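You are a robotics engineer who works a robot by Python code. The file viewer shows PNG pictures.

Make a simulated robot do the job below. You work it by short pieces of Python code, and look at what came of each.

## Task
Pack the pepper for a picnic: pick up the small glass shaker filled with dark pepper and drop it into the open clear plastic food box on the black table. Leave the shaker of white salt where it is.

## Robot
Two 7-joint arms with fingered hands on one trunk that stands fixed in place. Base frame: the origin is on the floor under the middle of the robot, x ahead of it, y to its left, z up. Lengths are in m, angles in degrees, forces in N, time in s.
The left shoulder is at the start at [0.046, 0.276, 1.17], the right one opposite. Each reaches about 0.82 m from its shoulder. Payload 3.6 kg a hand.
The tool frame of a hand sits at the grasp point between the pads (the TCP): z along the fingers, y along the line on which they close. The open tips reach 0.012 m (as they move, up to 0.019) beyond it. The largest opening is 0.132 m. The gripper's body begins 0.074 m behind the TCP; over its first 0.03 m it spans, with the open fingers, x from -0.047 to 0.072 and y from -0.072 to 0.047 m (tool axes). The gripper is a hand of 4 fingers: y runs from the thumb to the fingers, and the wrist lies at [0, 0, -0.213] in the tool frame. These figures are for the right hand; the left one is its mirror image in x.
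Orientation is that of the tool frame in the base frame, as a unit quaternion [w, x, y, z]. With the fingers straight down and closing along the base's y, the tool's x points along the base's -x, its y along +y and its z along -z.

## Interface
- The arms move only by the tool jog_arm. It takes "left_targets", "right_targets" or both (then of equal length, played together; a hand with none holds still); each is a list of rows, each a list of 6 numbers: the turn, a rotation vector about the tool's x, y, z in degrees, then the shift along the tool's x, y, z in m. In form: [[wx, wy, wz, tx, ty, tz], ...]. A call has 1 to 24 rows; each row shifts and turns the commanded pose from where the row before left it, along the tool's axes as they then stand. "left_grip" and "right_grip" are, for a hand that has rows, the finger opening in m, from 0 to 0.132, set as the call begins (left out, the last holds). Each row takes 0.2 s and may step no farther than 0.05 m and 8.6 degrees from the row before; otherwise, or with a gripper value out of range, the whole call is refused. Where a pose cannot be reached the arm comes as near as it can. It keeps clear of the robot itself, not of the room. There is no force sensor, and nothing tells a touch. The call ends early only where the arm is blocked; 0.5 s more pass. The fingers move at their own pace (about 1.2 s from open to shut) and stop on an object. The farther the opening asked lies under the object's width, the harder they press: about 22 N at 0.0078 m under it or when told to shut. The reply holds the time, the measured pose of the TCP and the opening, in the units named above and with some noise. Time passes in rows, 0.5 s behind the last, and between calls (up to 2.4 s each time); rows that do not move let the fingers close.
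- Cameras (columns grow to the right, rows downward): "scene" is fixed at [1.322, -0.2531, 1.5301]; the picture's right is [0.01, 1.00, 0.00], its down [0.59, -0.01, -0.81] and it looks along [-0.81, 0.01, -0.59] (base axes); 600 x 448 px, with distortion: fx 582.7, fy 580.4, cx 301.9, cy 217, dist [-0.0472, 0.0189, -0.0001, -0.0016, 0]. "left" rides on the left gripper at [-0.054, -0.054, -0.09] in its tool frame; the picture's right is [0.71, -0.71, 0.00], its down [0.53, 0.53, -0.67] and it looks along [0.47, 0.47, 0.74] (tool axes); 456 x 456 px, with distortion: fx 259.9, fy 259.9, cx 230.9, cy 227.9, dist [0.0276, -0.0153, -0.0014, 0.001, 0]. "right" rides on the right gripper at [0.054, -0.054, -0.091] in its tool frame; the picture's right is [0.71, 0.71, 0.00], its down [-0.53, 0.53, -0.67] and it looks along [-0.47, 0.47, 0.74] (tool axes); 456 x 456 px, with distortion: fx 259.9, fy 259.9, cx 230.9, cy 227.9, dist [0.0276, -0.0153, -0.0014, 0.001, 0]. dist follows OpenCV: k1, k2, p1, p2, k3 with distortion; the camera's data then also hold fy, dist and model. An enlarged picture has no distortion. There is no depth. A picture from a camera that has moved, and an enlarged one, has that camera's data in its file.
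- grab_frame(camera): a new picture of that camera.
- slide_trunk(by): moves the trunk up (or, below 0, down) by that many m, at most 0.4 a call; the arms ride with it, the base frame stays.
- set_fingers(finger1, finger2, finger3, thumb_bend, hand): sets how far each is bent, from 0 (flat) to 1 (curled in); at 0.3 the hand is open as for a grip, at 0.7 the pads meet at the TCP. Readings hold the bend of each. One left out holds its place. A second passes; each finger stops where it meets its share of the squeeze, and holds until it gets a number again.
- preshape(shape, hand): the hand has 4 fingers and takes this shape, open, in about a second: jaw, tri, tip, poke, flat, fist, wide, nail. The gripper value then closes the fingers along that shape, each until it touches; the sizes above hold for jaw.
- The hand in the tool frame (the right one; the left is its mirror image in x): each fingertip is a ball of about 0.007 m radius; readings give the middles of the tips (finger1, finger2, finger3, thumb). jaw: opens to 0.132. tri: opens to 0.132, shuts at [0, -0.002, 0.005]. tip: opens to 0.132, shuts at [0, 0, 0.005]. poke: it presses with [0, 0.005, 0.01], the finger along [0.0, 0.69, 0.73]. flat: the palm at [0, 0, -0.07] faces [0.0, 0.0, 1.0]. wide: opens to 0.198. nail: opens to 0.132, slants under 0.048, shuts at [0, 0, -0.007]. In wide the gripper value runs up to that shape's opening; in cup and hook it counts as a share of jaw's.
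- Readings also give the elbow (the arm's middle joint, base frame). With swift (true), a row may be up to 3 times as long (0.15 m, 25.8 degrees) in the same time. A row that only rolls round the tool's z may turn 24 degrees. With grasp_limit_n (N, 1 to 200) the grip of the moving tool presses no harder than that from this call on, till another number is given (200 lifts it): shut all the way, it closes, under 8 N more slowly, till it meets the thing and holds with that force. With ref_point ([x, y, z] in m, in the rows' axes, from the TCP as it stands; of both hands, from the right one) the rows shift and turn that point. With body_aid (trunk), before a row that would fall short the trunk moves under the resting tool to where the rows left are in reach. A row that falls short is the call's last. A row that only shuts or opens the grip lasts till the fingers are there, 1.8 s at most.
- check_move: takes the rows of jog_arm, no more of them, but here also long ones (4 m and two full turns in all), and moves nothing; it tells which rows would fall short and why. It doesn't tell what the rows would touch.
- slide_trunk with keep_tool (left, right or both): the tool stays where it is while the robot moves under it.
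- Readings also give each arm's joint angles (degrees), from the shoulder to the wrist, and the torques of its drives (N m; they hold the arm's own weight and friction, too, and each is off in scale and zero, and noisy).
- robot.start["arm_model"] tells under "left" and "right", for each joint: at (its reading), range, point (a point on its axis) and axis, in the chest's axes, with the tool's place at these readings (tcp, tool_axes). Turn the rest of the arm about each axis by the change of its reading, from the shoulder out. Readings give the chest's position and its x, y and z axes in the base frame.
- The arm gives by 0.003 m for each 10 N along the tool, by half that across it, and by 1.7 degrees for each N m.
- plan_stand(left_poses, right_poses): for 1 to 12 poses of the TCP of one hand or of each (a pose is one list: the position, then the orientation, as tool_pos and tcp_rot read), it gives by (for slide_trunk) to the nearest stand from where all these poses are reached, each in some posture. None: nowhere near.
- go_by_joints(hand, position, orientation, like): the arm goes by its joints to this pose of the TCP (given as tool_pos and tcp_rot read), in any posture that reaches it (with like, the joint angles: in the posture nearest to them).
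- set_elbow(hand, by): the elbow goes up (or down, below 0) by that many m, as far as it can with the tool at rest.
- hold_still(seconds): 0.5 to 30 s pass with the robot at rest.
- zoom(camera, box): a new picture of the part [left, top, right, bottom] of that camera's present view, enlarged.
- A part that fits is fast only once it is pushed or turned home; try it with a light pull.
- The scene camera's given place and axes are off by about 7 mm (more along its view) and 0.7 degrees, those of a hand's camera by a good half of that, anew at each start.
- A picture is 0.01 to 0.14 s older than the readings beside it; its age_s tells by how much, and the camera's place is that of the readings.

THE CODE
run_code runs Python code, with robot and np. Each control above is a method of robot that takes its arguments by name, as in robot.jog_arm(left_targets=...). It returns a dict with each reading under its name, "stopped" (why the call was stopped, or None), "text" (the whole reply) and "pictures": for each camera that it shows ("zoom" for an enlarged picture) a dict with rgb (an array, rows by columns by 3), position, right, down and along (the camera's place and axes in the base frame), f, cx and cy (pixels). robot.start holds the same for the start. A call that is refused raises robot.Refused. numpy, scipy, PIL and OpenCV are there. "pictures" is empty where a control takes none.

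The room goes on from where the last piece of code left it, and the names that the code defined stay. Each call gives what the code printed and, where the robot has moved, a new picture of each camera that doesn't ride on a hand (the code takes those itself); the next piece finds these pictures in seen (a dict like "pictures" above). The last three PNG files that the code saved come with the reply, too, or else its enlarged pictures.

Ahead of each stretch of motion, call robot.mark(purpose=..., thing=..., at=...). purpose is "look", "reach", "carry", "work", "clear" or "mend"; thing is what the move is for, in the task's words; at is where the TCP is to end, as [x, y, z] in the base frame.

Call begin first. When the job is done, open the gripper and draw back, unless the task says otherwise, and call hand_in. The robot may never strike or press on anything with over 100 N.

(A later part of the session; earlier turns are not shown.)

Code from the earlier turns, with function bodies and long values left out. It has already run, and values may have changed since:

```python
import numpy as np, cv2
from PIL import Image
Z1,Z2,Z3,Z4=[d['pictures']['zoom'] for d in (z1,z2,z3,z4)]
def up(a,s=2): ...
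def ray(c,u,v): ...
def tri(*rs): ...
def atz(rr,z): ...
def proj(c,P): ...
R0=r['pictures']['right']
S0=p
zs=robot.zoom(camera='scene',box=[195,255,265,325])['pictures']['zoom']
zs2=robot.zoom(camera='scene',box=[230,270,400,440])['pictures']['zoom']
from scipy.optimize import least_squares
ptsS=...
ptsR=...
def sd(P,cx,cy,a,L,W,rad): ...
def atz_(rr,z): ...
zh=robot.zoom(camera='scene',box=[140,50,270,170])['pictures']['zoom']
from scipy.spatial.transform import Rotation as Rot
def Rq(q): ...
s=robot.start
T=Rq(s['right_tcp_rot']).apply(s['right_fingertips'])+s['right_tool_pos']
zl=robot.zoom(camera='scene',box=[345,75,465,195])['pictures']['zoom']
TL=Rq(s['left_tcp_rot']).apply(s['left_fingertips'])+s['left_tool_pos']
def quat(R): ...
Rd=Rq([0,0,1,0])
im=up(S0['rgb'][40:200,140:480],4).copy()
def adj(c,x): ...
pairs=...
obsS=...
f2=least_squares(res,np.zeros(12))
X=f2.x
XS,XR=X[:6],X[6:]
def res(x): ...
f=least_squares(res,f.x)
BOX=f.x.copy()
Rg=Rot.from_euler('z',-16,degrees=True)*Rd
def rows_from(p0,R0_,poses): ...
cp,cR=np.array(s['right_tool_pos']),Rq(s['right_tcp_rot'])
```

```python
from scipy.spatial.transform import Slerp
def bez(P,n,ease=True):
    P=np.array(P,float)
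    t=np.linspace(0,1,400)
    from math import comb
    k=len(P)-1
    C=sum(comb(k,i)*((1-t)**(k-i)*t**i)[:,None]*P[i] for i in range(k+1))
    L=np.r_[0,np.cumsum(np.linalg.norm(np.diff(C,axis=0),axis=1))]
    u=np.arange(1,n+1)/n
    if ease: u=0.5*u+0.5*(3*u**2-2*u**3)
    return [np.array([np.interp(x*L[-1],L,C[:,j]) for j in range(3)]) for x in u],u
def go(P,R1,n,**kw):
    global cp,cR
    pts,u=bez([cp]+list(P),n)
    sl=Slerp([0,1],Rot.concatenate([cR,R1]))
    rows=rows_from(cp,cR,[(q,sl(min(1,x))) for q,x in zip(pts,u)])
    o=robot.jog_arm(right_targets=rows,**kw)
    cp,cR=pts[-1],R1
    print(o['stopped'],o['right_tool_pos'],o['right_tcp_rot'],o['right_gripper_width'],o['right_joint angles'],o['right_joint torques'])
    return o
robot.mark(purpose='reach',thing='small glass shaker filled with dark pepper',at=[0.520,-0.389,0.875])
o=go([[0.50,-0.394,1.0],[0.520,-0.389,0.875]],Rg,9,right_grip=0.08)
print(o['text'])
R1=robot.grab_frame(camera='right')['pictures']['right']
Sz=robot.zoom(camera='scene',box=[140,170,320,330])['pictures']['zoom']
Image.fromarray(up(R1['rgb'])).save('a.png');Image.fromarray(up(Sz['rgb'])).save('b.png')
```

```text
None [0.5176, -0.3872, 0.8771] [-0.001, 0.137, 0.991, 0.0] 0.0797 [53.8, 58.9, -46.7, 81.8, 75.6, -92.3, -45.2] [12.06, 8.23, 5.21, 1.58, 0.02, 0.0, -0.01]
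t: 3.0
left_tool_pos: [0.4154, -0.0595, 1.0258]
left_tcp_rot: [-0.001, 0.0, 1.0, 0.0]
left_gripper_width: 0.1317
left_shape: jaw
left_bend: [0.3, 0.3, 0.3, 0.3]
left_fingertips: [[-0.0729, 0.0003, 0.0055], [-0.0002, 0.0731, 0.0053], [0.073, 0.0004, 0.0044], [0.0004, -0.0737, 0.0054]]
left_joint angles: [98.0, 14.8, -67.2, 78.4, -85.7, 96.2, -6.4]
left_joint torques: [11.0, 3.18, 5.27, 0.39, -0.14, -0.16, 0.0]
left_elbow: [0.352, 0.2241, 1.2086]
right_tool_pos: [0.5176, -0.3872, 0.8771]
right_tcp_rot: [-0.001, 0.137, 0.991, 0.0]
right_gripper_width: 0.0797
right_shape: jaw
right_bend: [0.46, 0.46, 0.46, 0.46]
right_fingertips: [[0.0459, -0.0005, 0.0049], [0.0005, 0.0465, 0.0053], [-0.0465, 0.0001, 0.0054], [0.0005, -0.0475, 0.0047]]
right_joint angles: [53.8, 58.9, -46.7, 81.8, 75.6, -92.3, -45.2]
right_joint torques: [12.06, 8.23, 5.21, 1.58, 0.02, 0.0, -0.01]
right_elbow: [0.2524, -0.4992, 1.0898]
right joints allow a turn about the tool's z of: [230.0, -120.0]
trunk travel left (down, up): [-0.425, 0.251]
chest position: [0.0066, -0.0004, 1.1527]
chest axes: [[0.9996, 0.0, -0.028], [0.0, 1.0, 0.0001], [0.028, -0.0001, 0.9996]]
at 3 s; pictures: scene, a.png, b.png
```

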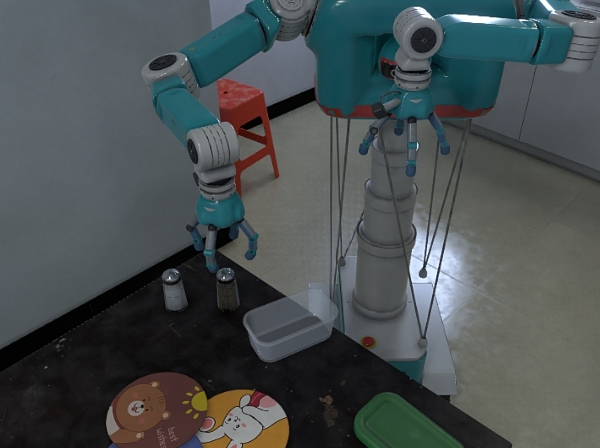

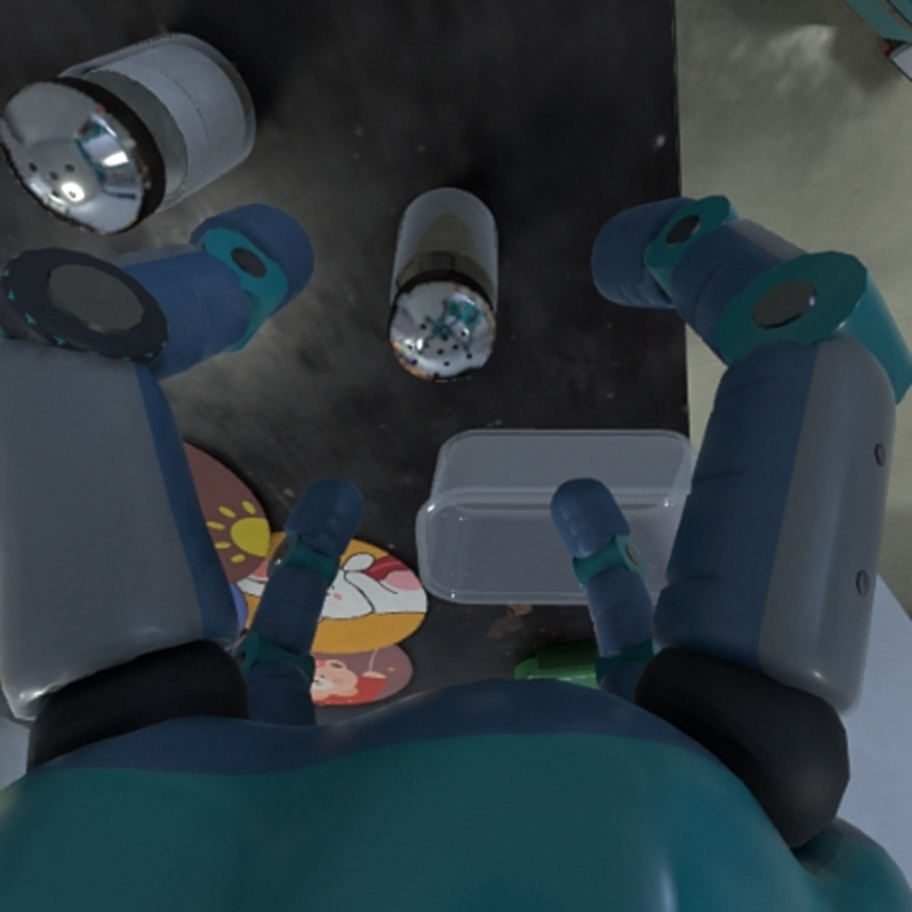

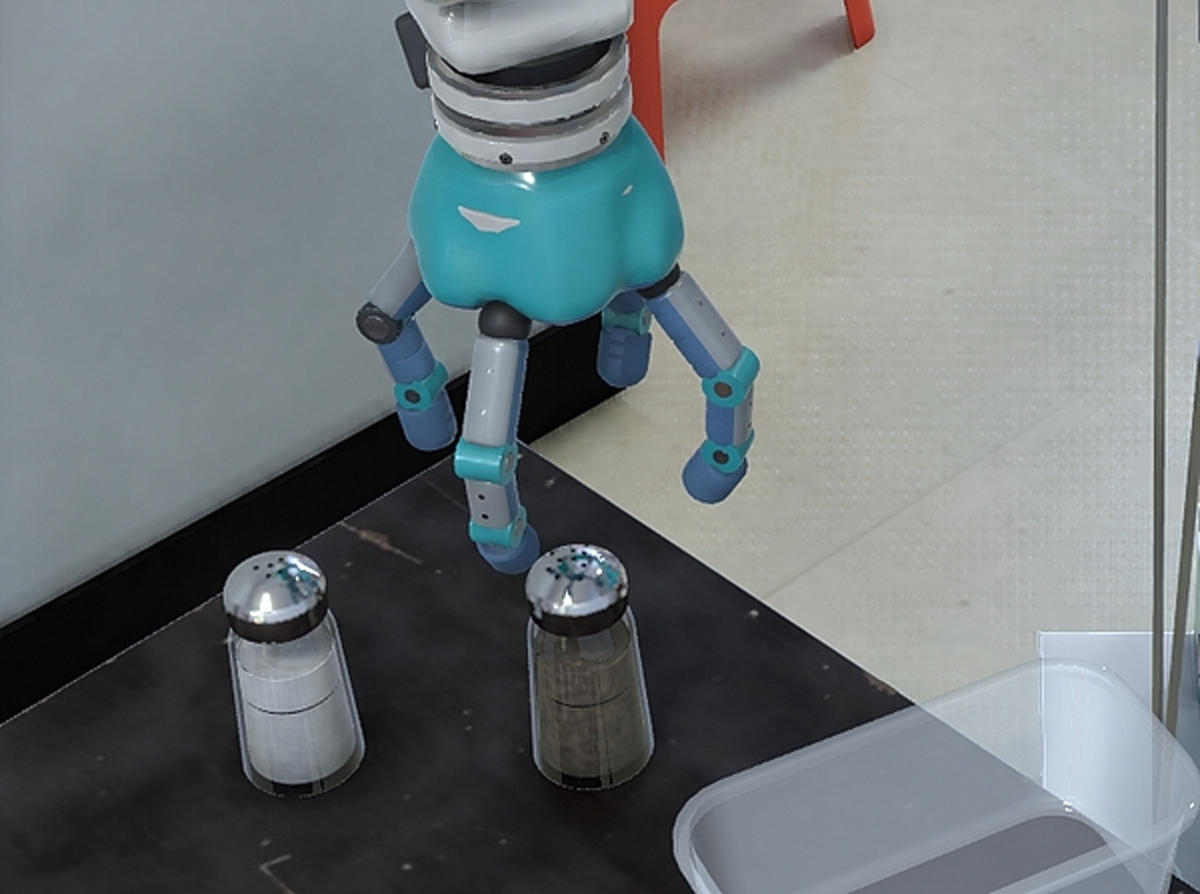

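```python
g1=robot.grab_frame(camera='right'); print(g1.keys())
Rz1=robot.zoom(camera='right',box=[170,85,280,195])['pictures']['zoom']
Image.fromarray(up(Rz1['rgb'])).save('a.png')
T1=Rq(o['right_tcp_rot']).apply(o['right_fingertips'])+o['right_tool_pos']
print('scene tips pred',proj(adj(Sz,XS),T1)*2)
print('hand tips pred',proj(R1,T1)*2, R1['position'])
def adjR(c):
    Rr=Rg*cR0.inv()
    return adj(c,np.r_[Rr.apply(XR[:3]),Rr.apply(XR[3:])])
cR0=Rq(s['right_tcp_rot'])
print('top',tri(ray(adjR(R1),441/2,350/2),ray(adj(zs,XS),538/2,194/2)), atz(ray(adjR(R1),441/2,350/2),0.8298),atz(ray(R1,441/2,350/2),0.8298))
print('salt',tri(ray(adjR(R1),52/2,172/2),ray(adj(Z1,XS),156,158)))
print('spot',tri(ray(adjR(R1),660/2,141/2),ray(adj(Z1,XS),583,198)))
print('stain',tri(ray(adjR(R1),520/2,610/2),ray(adj(zs2,XS),665/2,678/2)))
```

```text
dict_keys(['stopped', 'text', 'taken', 'pictures'])
scene tips pred [[618.55814314 370.92212343]
 [704.646657   478.74521467]
 [515.22739198 546.82564542]
 [435.26436402 429.44931088]]
hand tips pred [[636.38521824 287.06840288]
 [586.8279324  515.60471388]
 [346.80319996 516.59402619]
 [289.94826615 282.72591732]] [ 0.4524 -0.4247  0.9673]
top (array([ 0.5243, -0.3886,  0.8332]), [0.0003, 0.0003]) [ 0.5262 -0.3881  0.8298] [ 0.5258 -0.3909  0.8298]
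salt (array([ 0.5268, -0.4888,  0.8324]), [0.0006, 0.0006])
spot (array([ 0.455 , -0.337 ,  0.7461]), [0.0005, 0.0005])
stain (array([ 0.7464, -0.2069,  0.746 ]), [0.0005, 0.0005])
at 3 s; pictures: a.png
```

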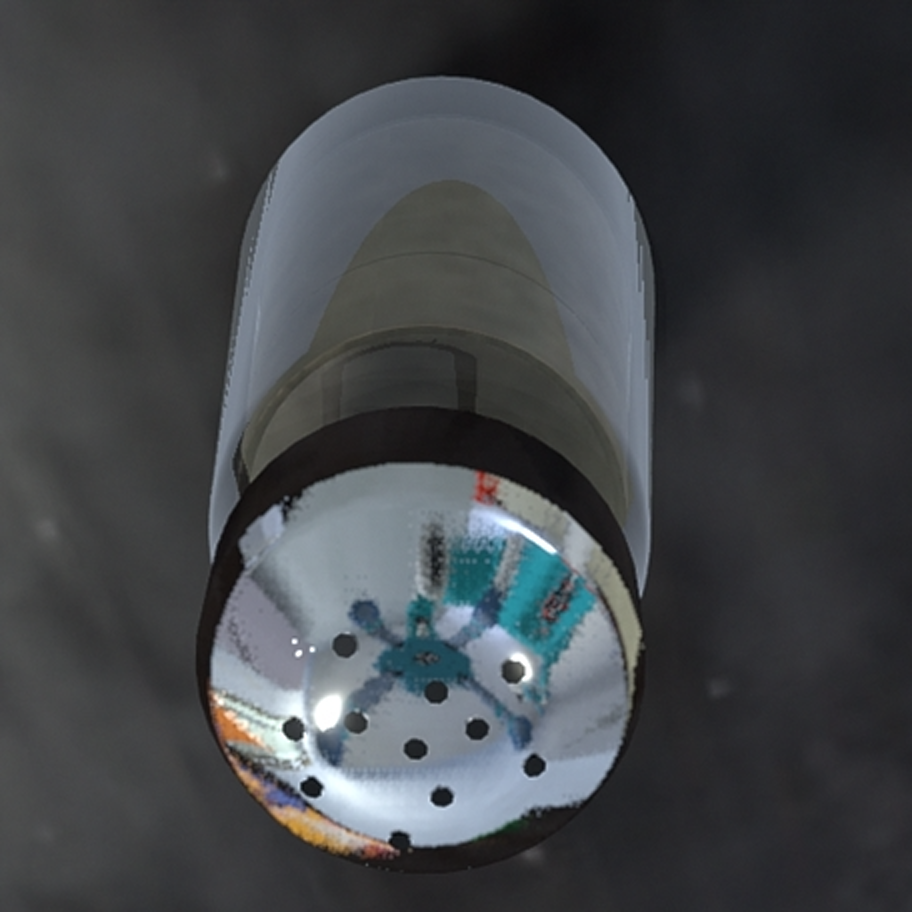

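```python
Rr=Rg*cR0.inv()
def cam(c,x):
    if c is R1 or c is Rz1: return adj(c,np.r_[Rr.apply(x[6:9]),Rr.apply(x[9:12])])
    if c is R0 or c is Z3 or c is Z4: return adj(c,x[6:12])
    return adj(c,x[:6])
tr=[list(p_) for p_ in pairs]
tr[0].append((Rz1,415/2,748/2)); tr[1].append((R1,52/2,172/2)); tr[4].append((R1,330,70.5)); tr[5].append((R1,260,305))
obs2=obsS+[(Sz,T1,np.array([(624,362),(712,475),(510,545),(430,424)])/2)]
P0=np.array([tri(*[ray(cam(a[0],X),*a[1:]) for a in t_])[0] for t_ in tr])
def res(x):
    o_=[];P=x[12:].reshape(-1,3)
    for t_,Pp in zip(tr,P):
        for a in t_:
            c=cam(a[0],x); o_+=list((proj(c,Pp)[0]-a[1:])/c['f']/0.002)
    for c,P_,u in obs2: o_+=list(((proj(adj(c,x[:6]),P_)-u)/c['f']/0.002).ravel())
    o_+=list(x[:3]/0.008)+list(x[3:6]/np.radians(.5))+list(x[6:9]/0.004)+list(x[9:12]/np.radians(.3))
    return np.array(o_)
f3=least_squares(res,np.r_[X,P0.ravel()]);X3=f3.x[:12];print(X3.round(4));print(f3.x[12:].reshape(-1,3).round(4),np.abs(f3.fun).max())
def res(x):
    A=np.array([atz_(ray(cam(zs2,X3),*u),x[6]) for u in ptsS]);B=np.array([atz_(ray(cam(Z4,X3),*u),x[6]) for u in ptsR])
    return np.r_[sd(A,*x[:6]),sd(B,*x[:6])]
f=least_squares(res,BOX); print(f.x.round(4));BOX=f.x.copy()
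print(cp, R1['position']-Rr.apply(R0['position']-np.array(s['right_tool_pos'])))
```

```text
[ 0.0137  0.004   0.0126 -0.004  -0.0007  0.0068 -0.003   0.0019 -0.0015
  0.0019 -0.0144 -0.0041]
[[ 0.5252 -0.3891  0.8304]
 [ 0.5257 -0.4892  0.8336]
 [ 0.3456 -0.4459  0.7419]
 [ 0.3804 -0.4216  0.7437]
 [ 0.4556 -0.3378  0.7437]
 [ 0.748  -0.2072  0.7459]
 [ 0.7136 -0.1798  0.7448]
 [ 0.7066 -0.0647  0.7449]
 [ 0.7239 -0.0493  0.745 ]] 2.7444050770717885
[ 0.613  -0.2671  2.0802  0.163   0.0964  0.029   0.8018]
[ 0.52  -0.389  0.875] [ 0.51926071 -0.38695964  0.87870767]
at 3 s; pictures: none, as the robot has not moved
```

```python
cp=np.array([0.518,-0.3872,0.877])
robot.mark(purpose='reach',thing='small glass shaker filled with dark pepper',at=[0.524,-0.389,0.795])
o=go([[0.524,-0.389,0.85],[0.524,-0.389,0.795]],Rg,5)
R2=robot.grab_frame(camera='right')['pictures']['right']
Sz=robot.zoom(camera='scene',box=[150,210,310,340])['pictures']['zoom']
Image.fromarray(up(R2['rgb'])).save('a.png');Image.fromarray(up(Sz['rgb'])).save('b.png')
```

```text
None [0.5268, -0.3913, 0.7919] [-0.002, 0.137, 0.991, 0.0] 0.0797 [49.7, 52.3, -49.7, 71.8, 70.4, -83.6, -50.1] [12.42, 8.61, 5.08, 2.0, 0.09, -0.06, -0.04]
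at 4 s; pictures: scene, a.png, b.png
```

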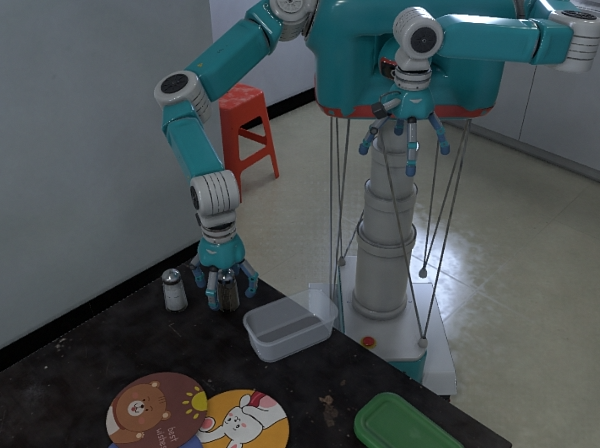

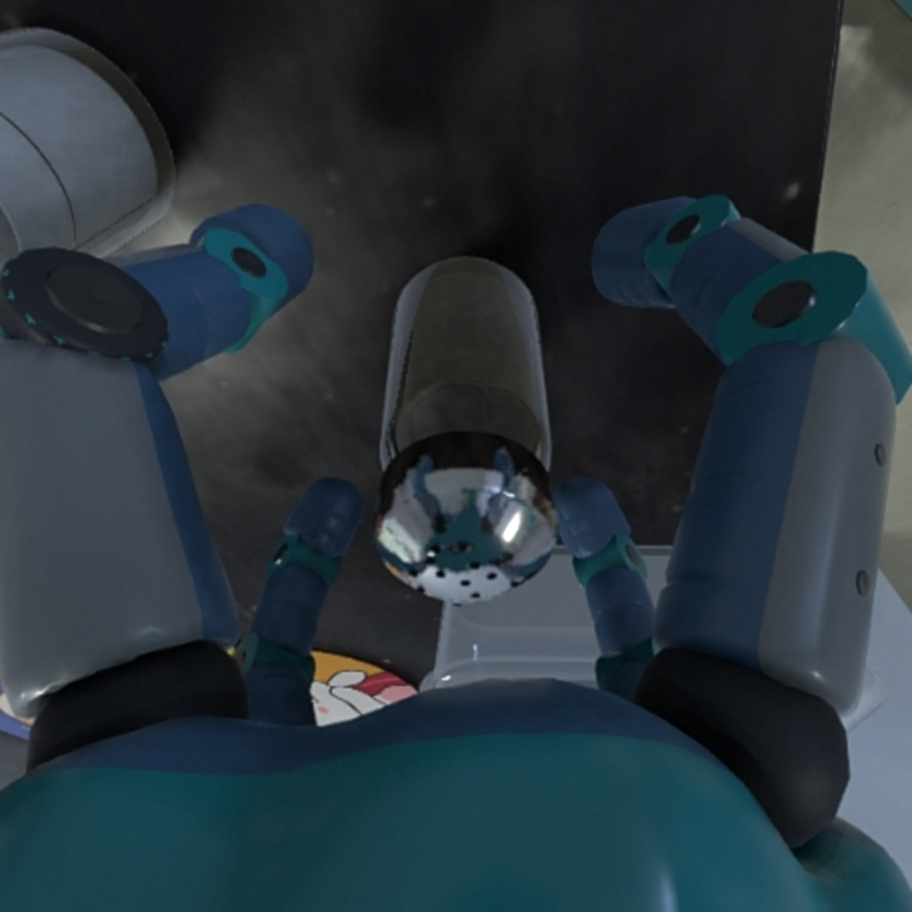

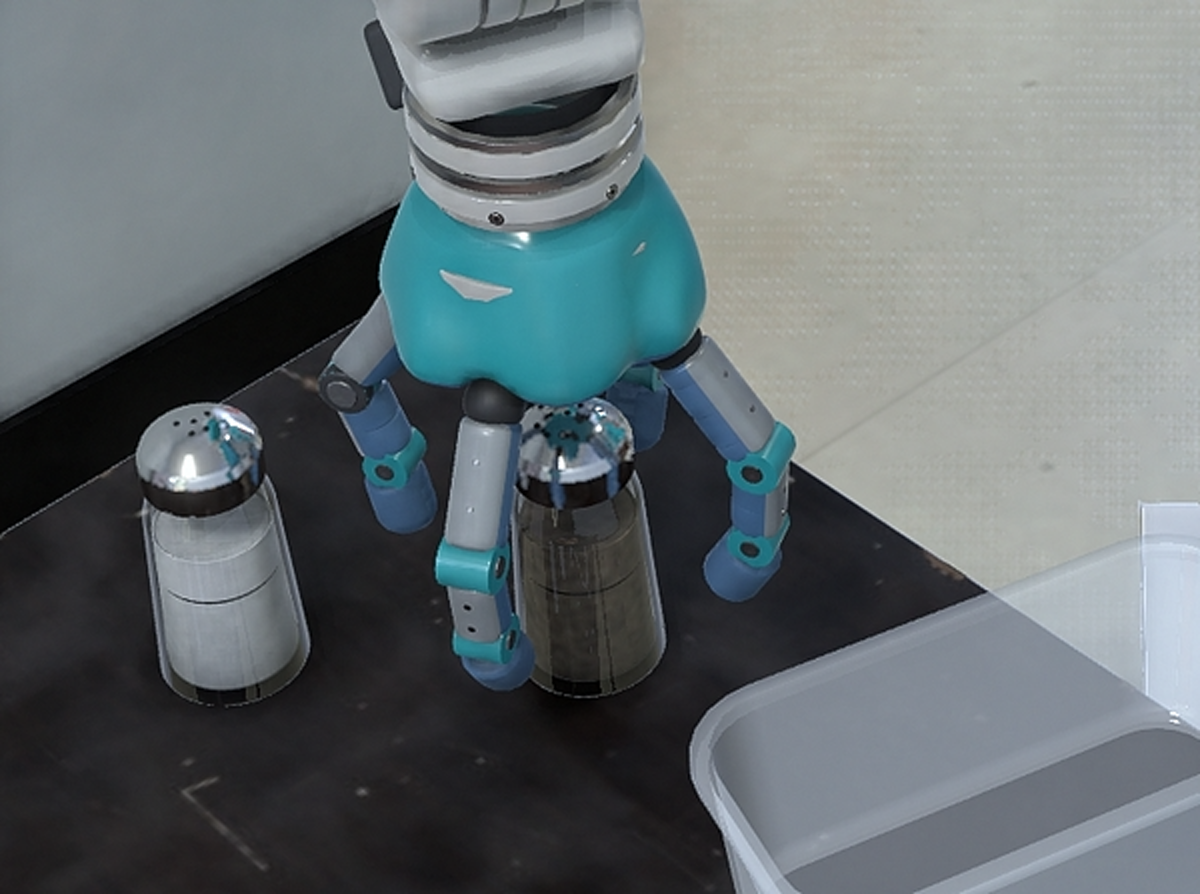

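```python
cp=np.array([0.526,-0.3908,0.793])
tgt=np.array([0.5245,-0.388,0.794])
robot.mark(purpose='reach',thing='small glass shaker filled with dark pepper',at=list(tgt))
rows=rows_from(cp,cR,[(tgt,Rg)])+[[0]*6]*3
o=robot.jog_arm(right_targets=rows,right_grip=0.0,grasp_limit_n=15); cp=tgt
print(o['text'])
R3=robot.grab_frame(camera='right')['pictures']['right']
Sz=robot.zoom(camera='scene',box=[150,210,310,340])['pictures']['zoom']
Image.fromarray(up(R3['rgb'])).save('a.png');Image.fromarray(up(Sz['rgb'])).save('b.png')
```

```text
t: 5.8
left_tool_pos: [0.4154, -0.0595, 1.026]
left_tcp_rot: [-0.001, 0.0, 1.0, 0.0]
left_gripper_width: 0.1317
left_shape: jaw
left_bend: [0.3, 0.3, 0.3, 0.3]
left_fingertips: [[-0.0729, 0.0003, 0.0055], [-0.0002, 0.0731, 0.0053], [0.073, 0.0004, 0.0044], [0.0004, -0.0737, 0.0054]]
left_joint angles: [98.1, 14.8, -67.2, 78.4, -85.6, 96.3, -6.4]
left_joint torques: [11.39, 3.44, 5.46, 0.23, -0.11, -0.1, -0.03]
left_elbow: [0.352, 0.2241, 1.2086]
right_tool_pos: [0.5241, -0.3876, 0.7949]
right_tcp_rot: [-0.002, 0.137, 0.991, 0.0]
right_gripper_width: 0.0469
right_shape: jaw
right_bend: [0.56, 0.56, 0.56, 0.56]
right_fingertips: [[0.0314, 0.0001, 0.0052], [0.0004, 0.0309, 0.0048], [-0.0314, 0.0003, 0.0052], [-0.0003, -0.0301, 0.0053]]
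right_joint angles: [49.6, 52.5, -49.6, 72.9, 70.4, -83.9, -49.4]
right_joint torques: [12.79, 7.9, 4.76, 1.65, -0.01, 0.05, -0.01]
right_elbow: [0.2538, -0.4825, 1.0482]
right joints allow a turn about the tool's z of: [290.0, -120.0]
trunk travel left (down, up): [-0.43, 0.246]
chest position: [0.0066, -0.0004, 1.1527]
chest axes: [[0.9996, 0.0, -0.028], [0.0, 1.0, 0.0001], [0.028, -0.0001, 0.9996]]
at 6 s; pictures: scene, a.png, b.png
```

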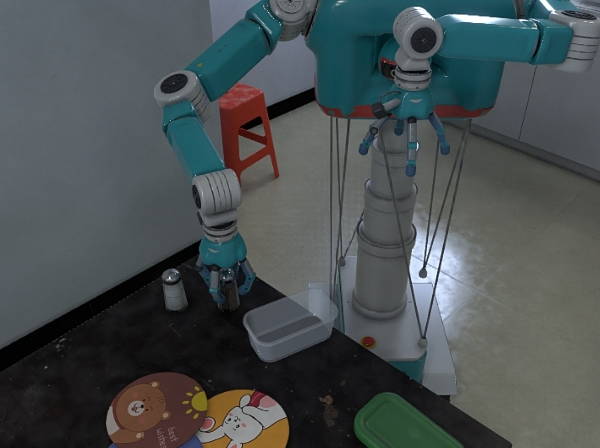

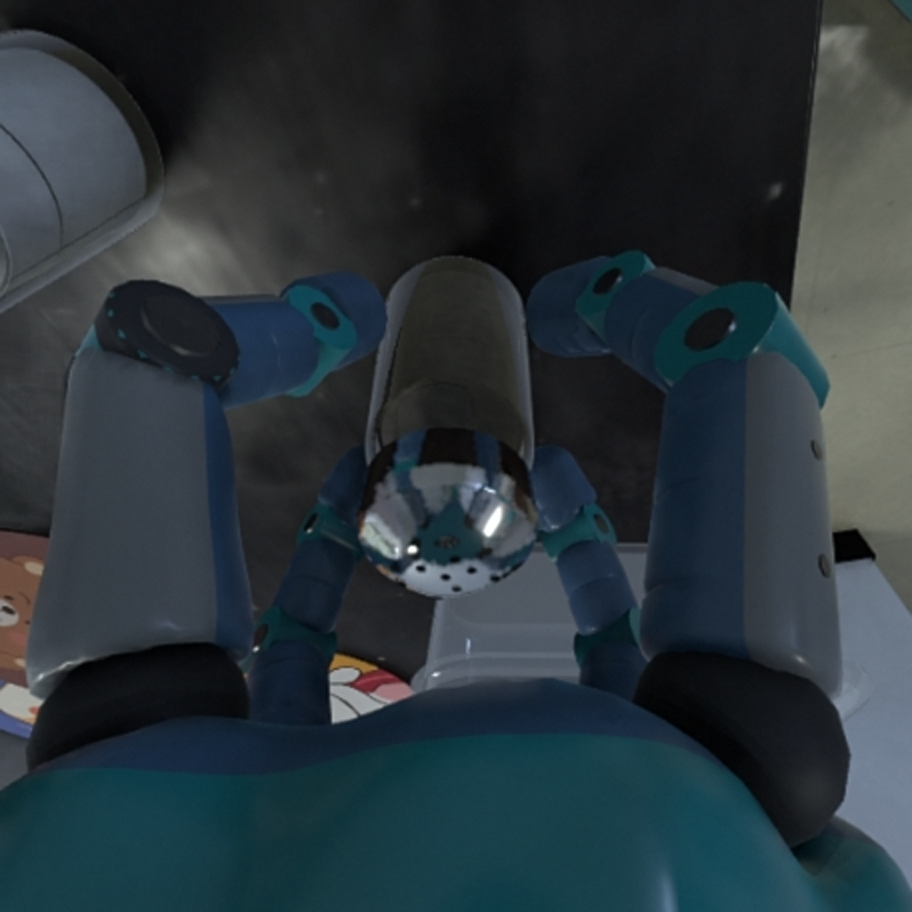

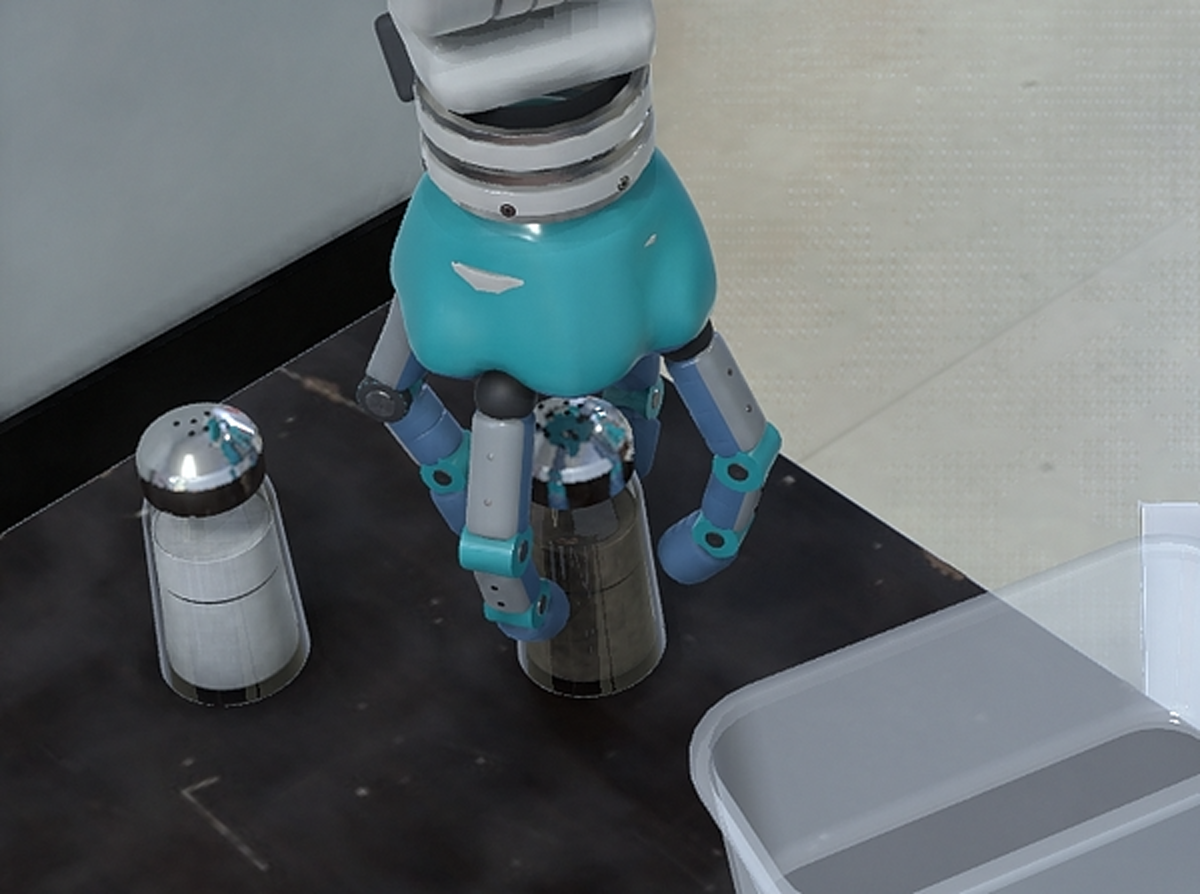

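```python
o=robot.hold_still(seconds=0.5)
print(o['right_tool_pos'],o['right_gripper_width'],o['right_bend'],o['right_fingertips'])
R3=robot.grab_frame(camera='right')['pictures']['right']
Sz=robot.zoom(camera='scene',box=[150,210,310,340])['pictures']['zoom']
Image.fromarray(up(R3['rgb'])).save('a.png');Image.fromarray(up(Sz['rgb'])).save('b.png')
```

```text
[0.5241, -0.3876, 0.7945] 0.0324 [0.61, 0.6, 0.59, 0.61] [[0.0207, -0.0005, 0.0052], [0.0001, 0.0236, 0.005], [-0.0248, -0.0005, 0.0051], [0.0, -0.022, 0.0047]]
at 7 s; pictures: scene, a.png, b.png
```

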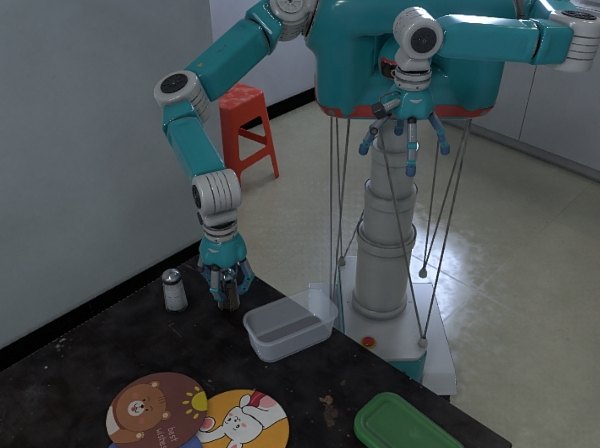

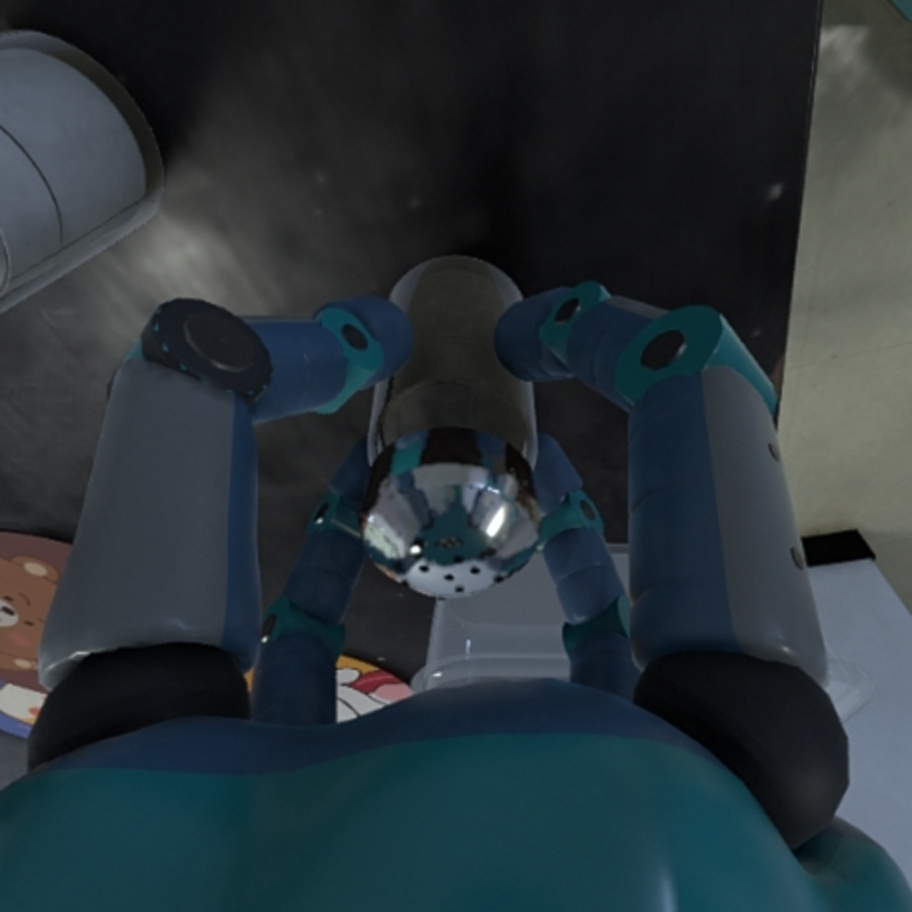

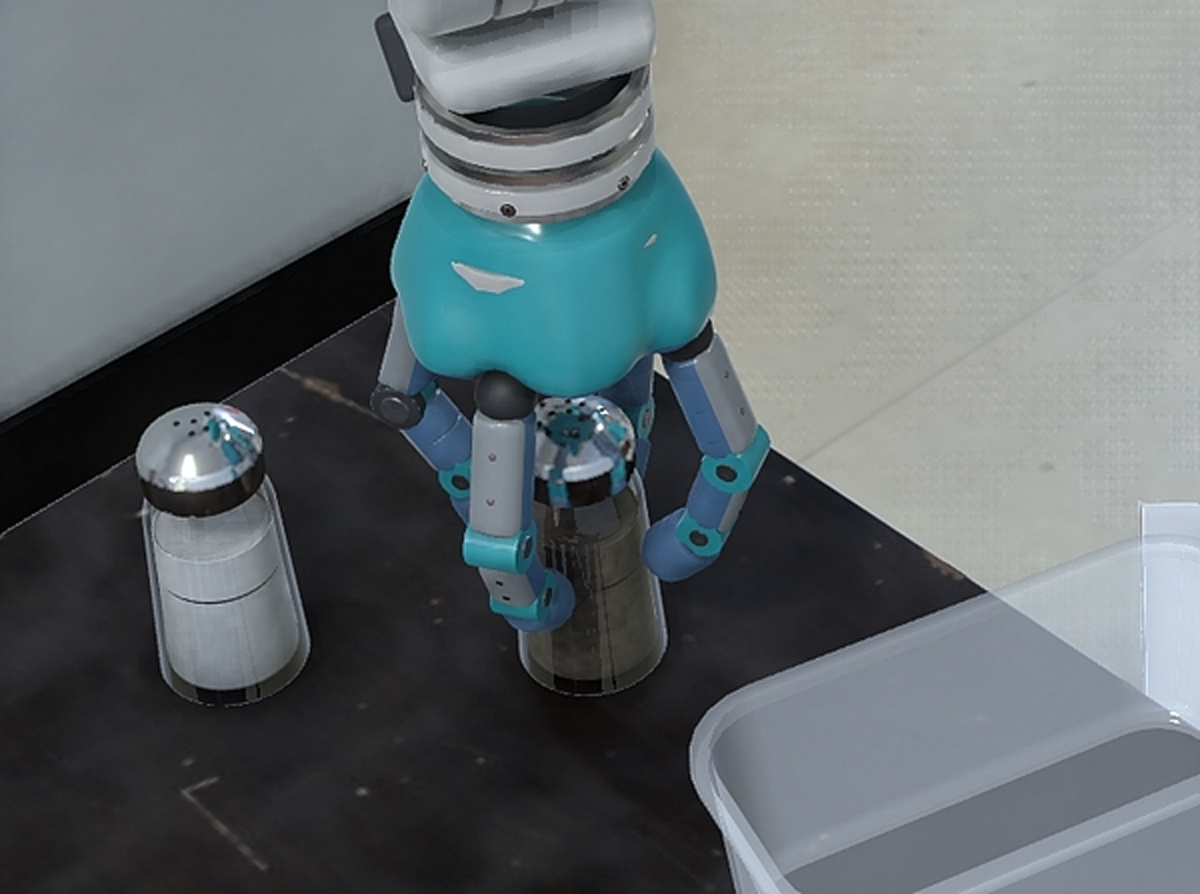

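```python
end=[0.610,-0.266,0.868]
robot.mark(purpose='carry',thing='small glass shaker filled with dark pepper',at=end)
P=[[0.5245,-0.388,0.88],[0.53,-0.38,0.91],[0.605,-0.273,0.91],end]
print(np.array(bez([cp]+P,12)[0]).round(3))
o=go(P,Rg,12)
print(o['right_fingertips'])
R4=robot.grab_frame(camera='right')['pictures']['right']
Sz=robot.zoom(camera='scene',box=[200,220,380,380])['pictures']['zoom']
Image.fromarray(up(R4['rgb'])).save('a.png');Image.fromarray(up(Sz['rgb'])).save('b.png')
```

```text
[[ 0.525 -0.388  0.806]
 [ 0.525 -0.387  0.822]
 [ 0.526 -0.385  0.841]
 [ 0.53  -0.38   0.861]
 [ 0.538 -0.369  0.88 ]
 [ 0.55  -0.352  0.891]
 [ 0.563 -0.332  0.897]
 [ 0.577 -0.313  0.897]
 [ 0.589 -0.296  0.894]
 [ 0.599 -0.281  0.888]
 [ 0.607 -0.271  0.878]
 [ 0.61  -0.266  0.868]]
None [0.6083, -0.2651, 0.8687] [0.001, 0.137, 0.991, 0.0] 0.0317 [69.3, 32.8, -51.5, 49.9, 68.3, -90.9, -48.4] [16.06, 6.35, 4.01, 2.35, -0.02, 0.1, 0.04]
[[0.0207, -0.0005, 0.0052], [-0.0004, 0.0235, 0.0049], [-0.0232, -0.0003, 0.0046], [-0.0002, -0.0212, 0.0046]]
at 10 s; pictures: scene, a.png, b.png
```

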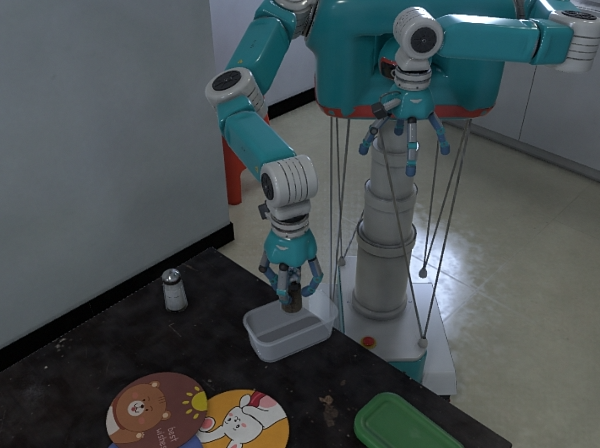

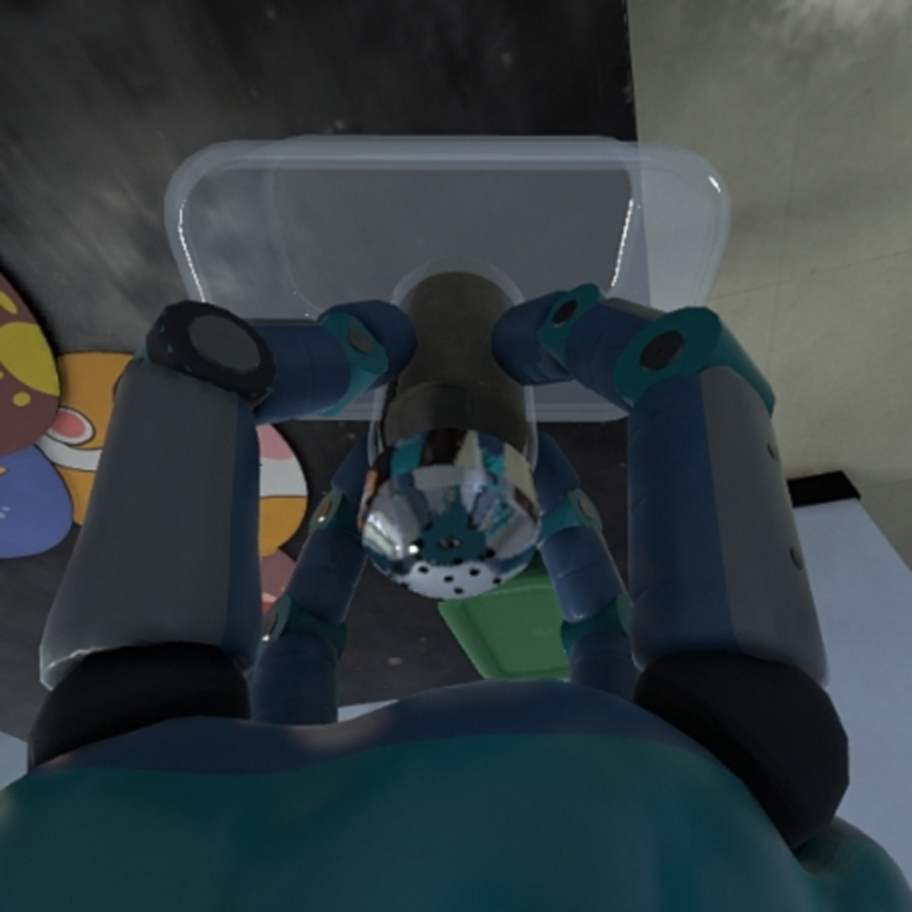

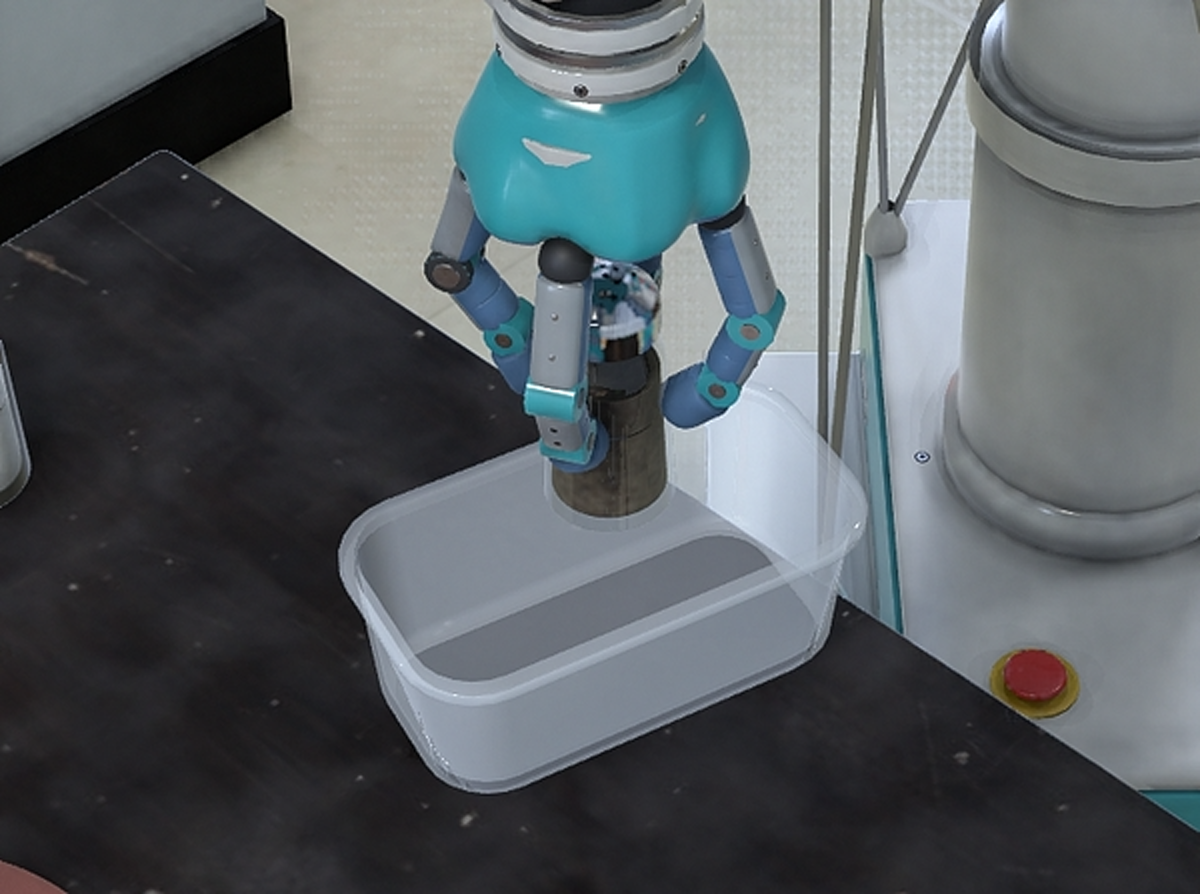

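```python
c4=adj(R4,np.r_[Rr.apply(X3[6:9]),Rr.apply(X3[9:12])])
pts4=np.array([(165,215),(172,178),(200,148),(240,141),(660,143),(705,158),(731,205),(725,250),(712,295),(185,290),(340,421),(560,419),(610,420)])/2
for c in (c4,R4):
    A=np.array([atz_(ray(c,*u),0.802) for u in pts4])
    g=least_squares(lambda x:sd(A,*x),BOX[:6]);print(g.x.round(4),np.abs(g.fun).max().round(4))
print(robot.check_move(right_targets=rows_from(cp,cR,[([0.611,-0.267,0.83],Rg),([0.611,-0.267,0.796],Rg)]))['text'])
```

```text
[ 0.6114 -0.267   2.0778  0.1642  0.0921  0.0281] 0.0008
[ 0.6113 -0.2686  2.0777  0.1648  0.0918  0.0278] 0.0007
every row is in reach
right fingertips at the last pose, as now bent (base frame): [[0.59, -0.26, 0.792], [0.617, -0.244, 0.792], [0.634, -0.272, 0.792], [0.605, -0.286, 0.792]]
at 10 s; pictures: scene
```

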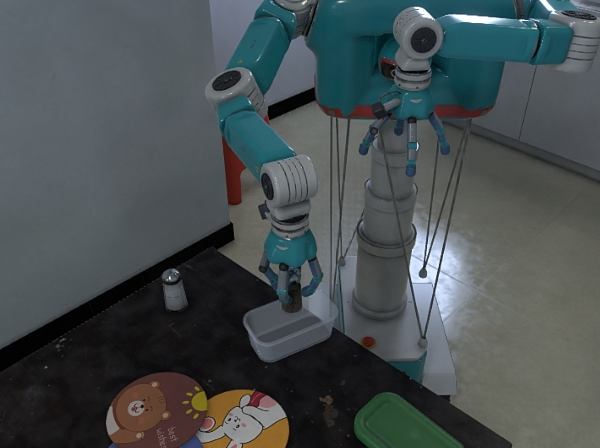

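```python
end=np.array([0.611,-0.267,0.7975])
robot.mark(purpose='carry',thing='small glass shaker filled with dark pepper',at=list(end))
zs_=[0.856,0.838,0.821,0.809,0.802,0.7975]
o=robot.jog_arm(right_targets=rows_from(cp,cR,[([0.611,-0.267,z],Rg) for z in zs_])); cp=end
print(o['stopped'],o['right_tool_pos'],o['right_tcp_rot'],o['right_gripper_width'],o['right_joint angles'],o['right_joint torques'],o['right_fingertips'])
R5=robot.grab_frame(camera='right')['pictures']['right']
Sz=robot.zoom(camera='scene',box=[230,265,350,375])['pictures']['zoom']
Image.fromarray(up(R5['rgb'])).save('a.png');Image.fromarray(up(Sz['rgb'])).save('b.png')
```

```text
None [0.6098, -0.2649, 0.7979] [0.001, 0.138, 0.99, 0.0] 0.0317 [66.0, 27.3, -52.6, 40.0, 65.7, -82.9, -53.1] [15.97, 5.45, 3.1, 2.52, -0.06, 0.08, 0.02] [[0.0207, -0.0005, 0.0052], [-0.0004, 0.0235, 0.0049], [-0.0232, -0.0003, 0.0046], [-0.0002, -0.0212, 0.0046]]
at 11 s; pictures: scene, a.png, b.png
```

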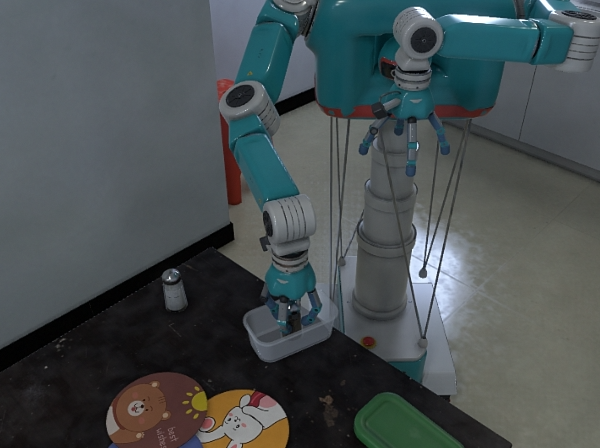

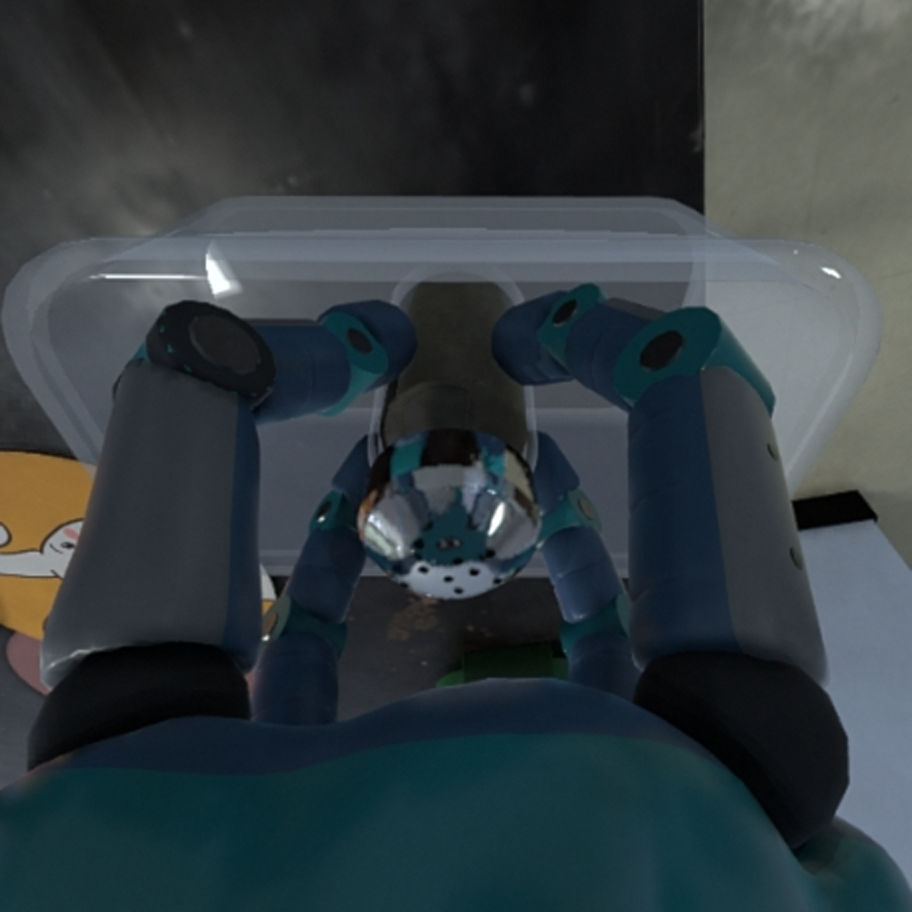

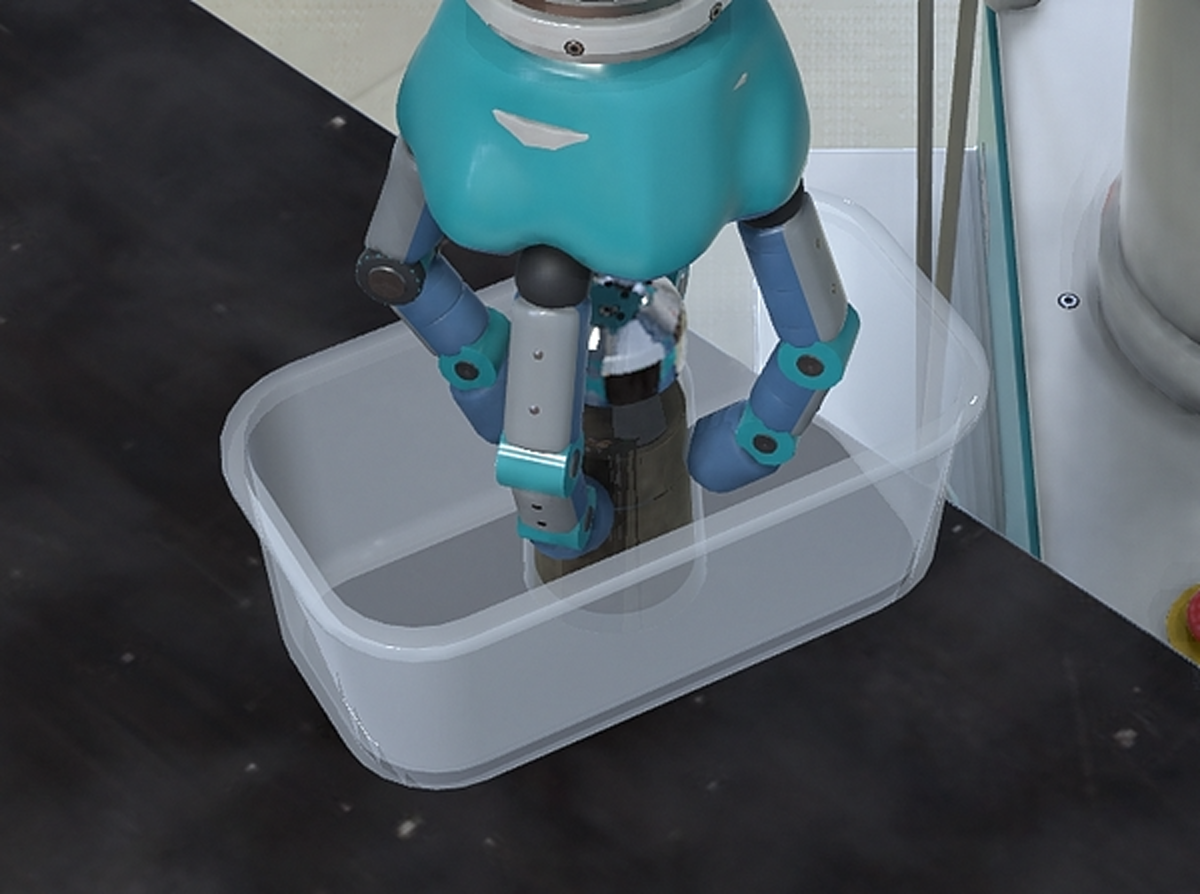

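```python
robot.mark(purpose='clear',thing='small glass shaker filled with dark pepper',at=list(cp))
o=robot.jog_arm(right_targets=[[0]*6],right_grip=0.047)
print(o['stopped'],o['right_tool_pos'],o['right_gripper_width'],o['right_fingertips'])
R5=robot.grab_frame(camera='right')['pictures']['right']
Sz=robot.zoom(camera='scene',box=[230,265,350,375])['pictures']['zoom']
Image.fromarray(up(R5['rgb'])).save('a.png');Image.fromarray(up(Sz['rgb'])).save('b.png')
```

```text
None [0.6101, -0.2643, 0.7989] 0.0467 [[0.0318, -0.0001, 0.0056], [-0.0002, 0.0299, 0.0045], [-0.0305, 0.0006, 0.0047], [0.0005, -0.0293, 0.0051]]
at 13 s; pictures: scene, a.png, b.png
```

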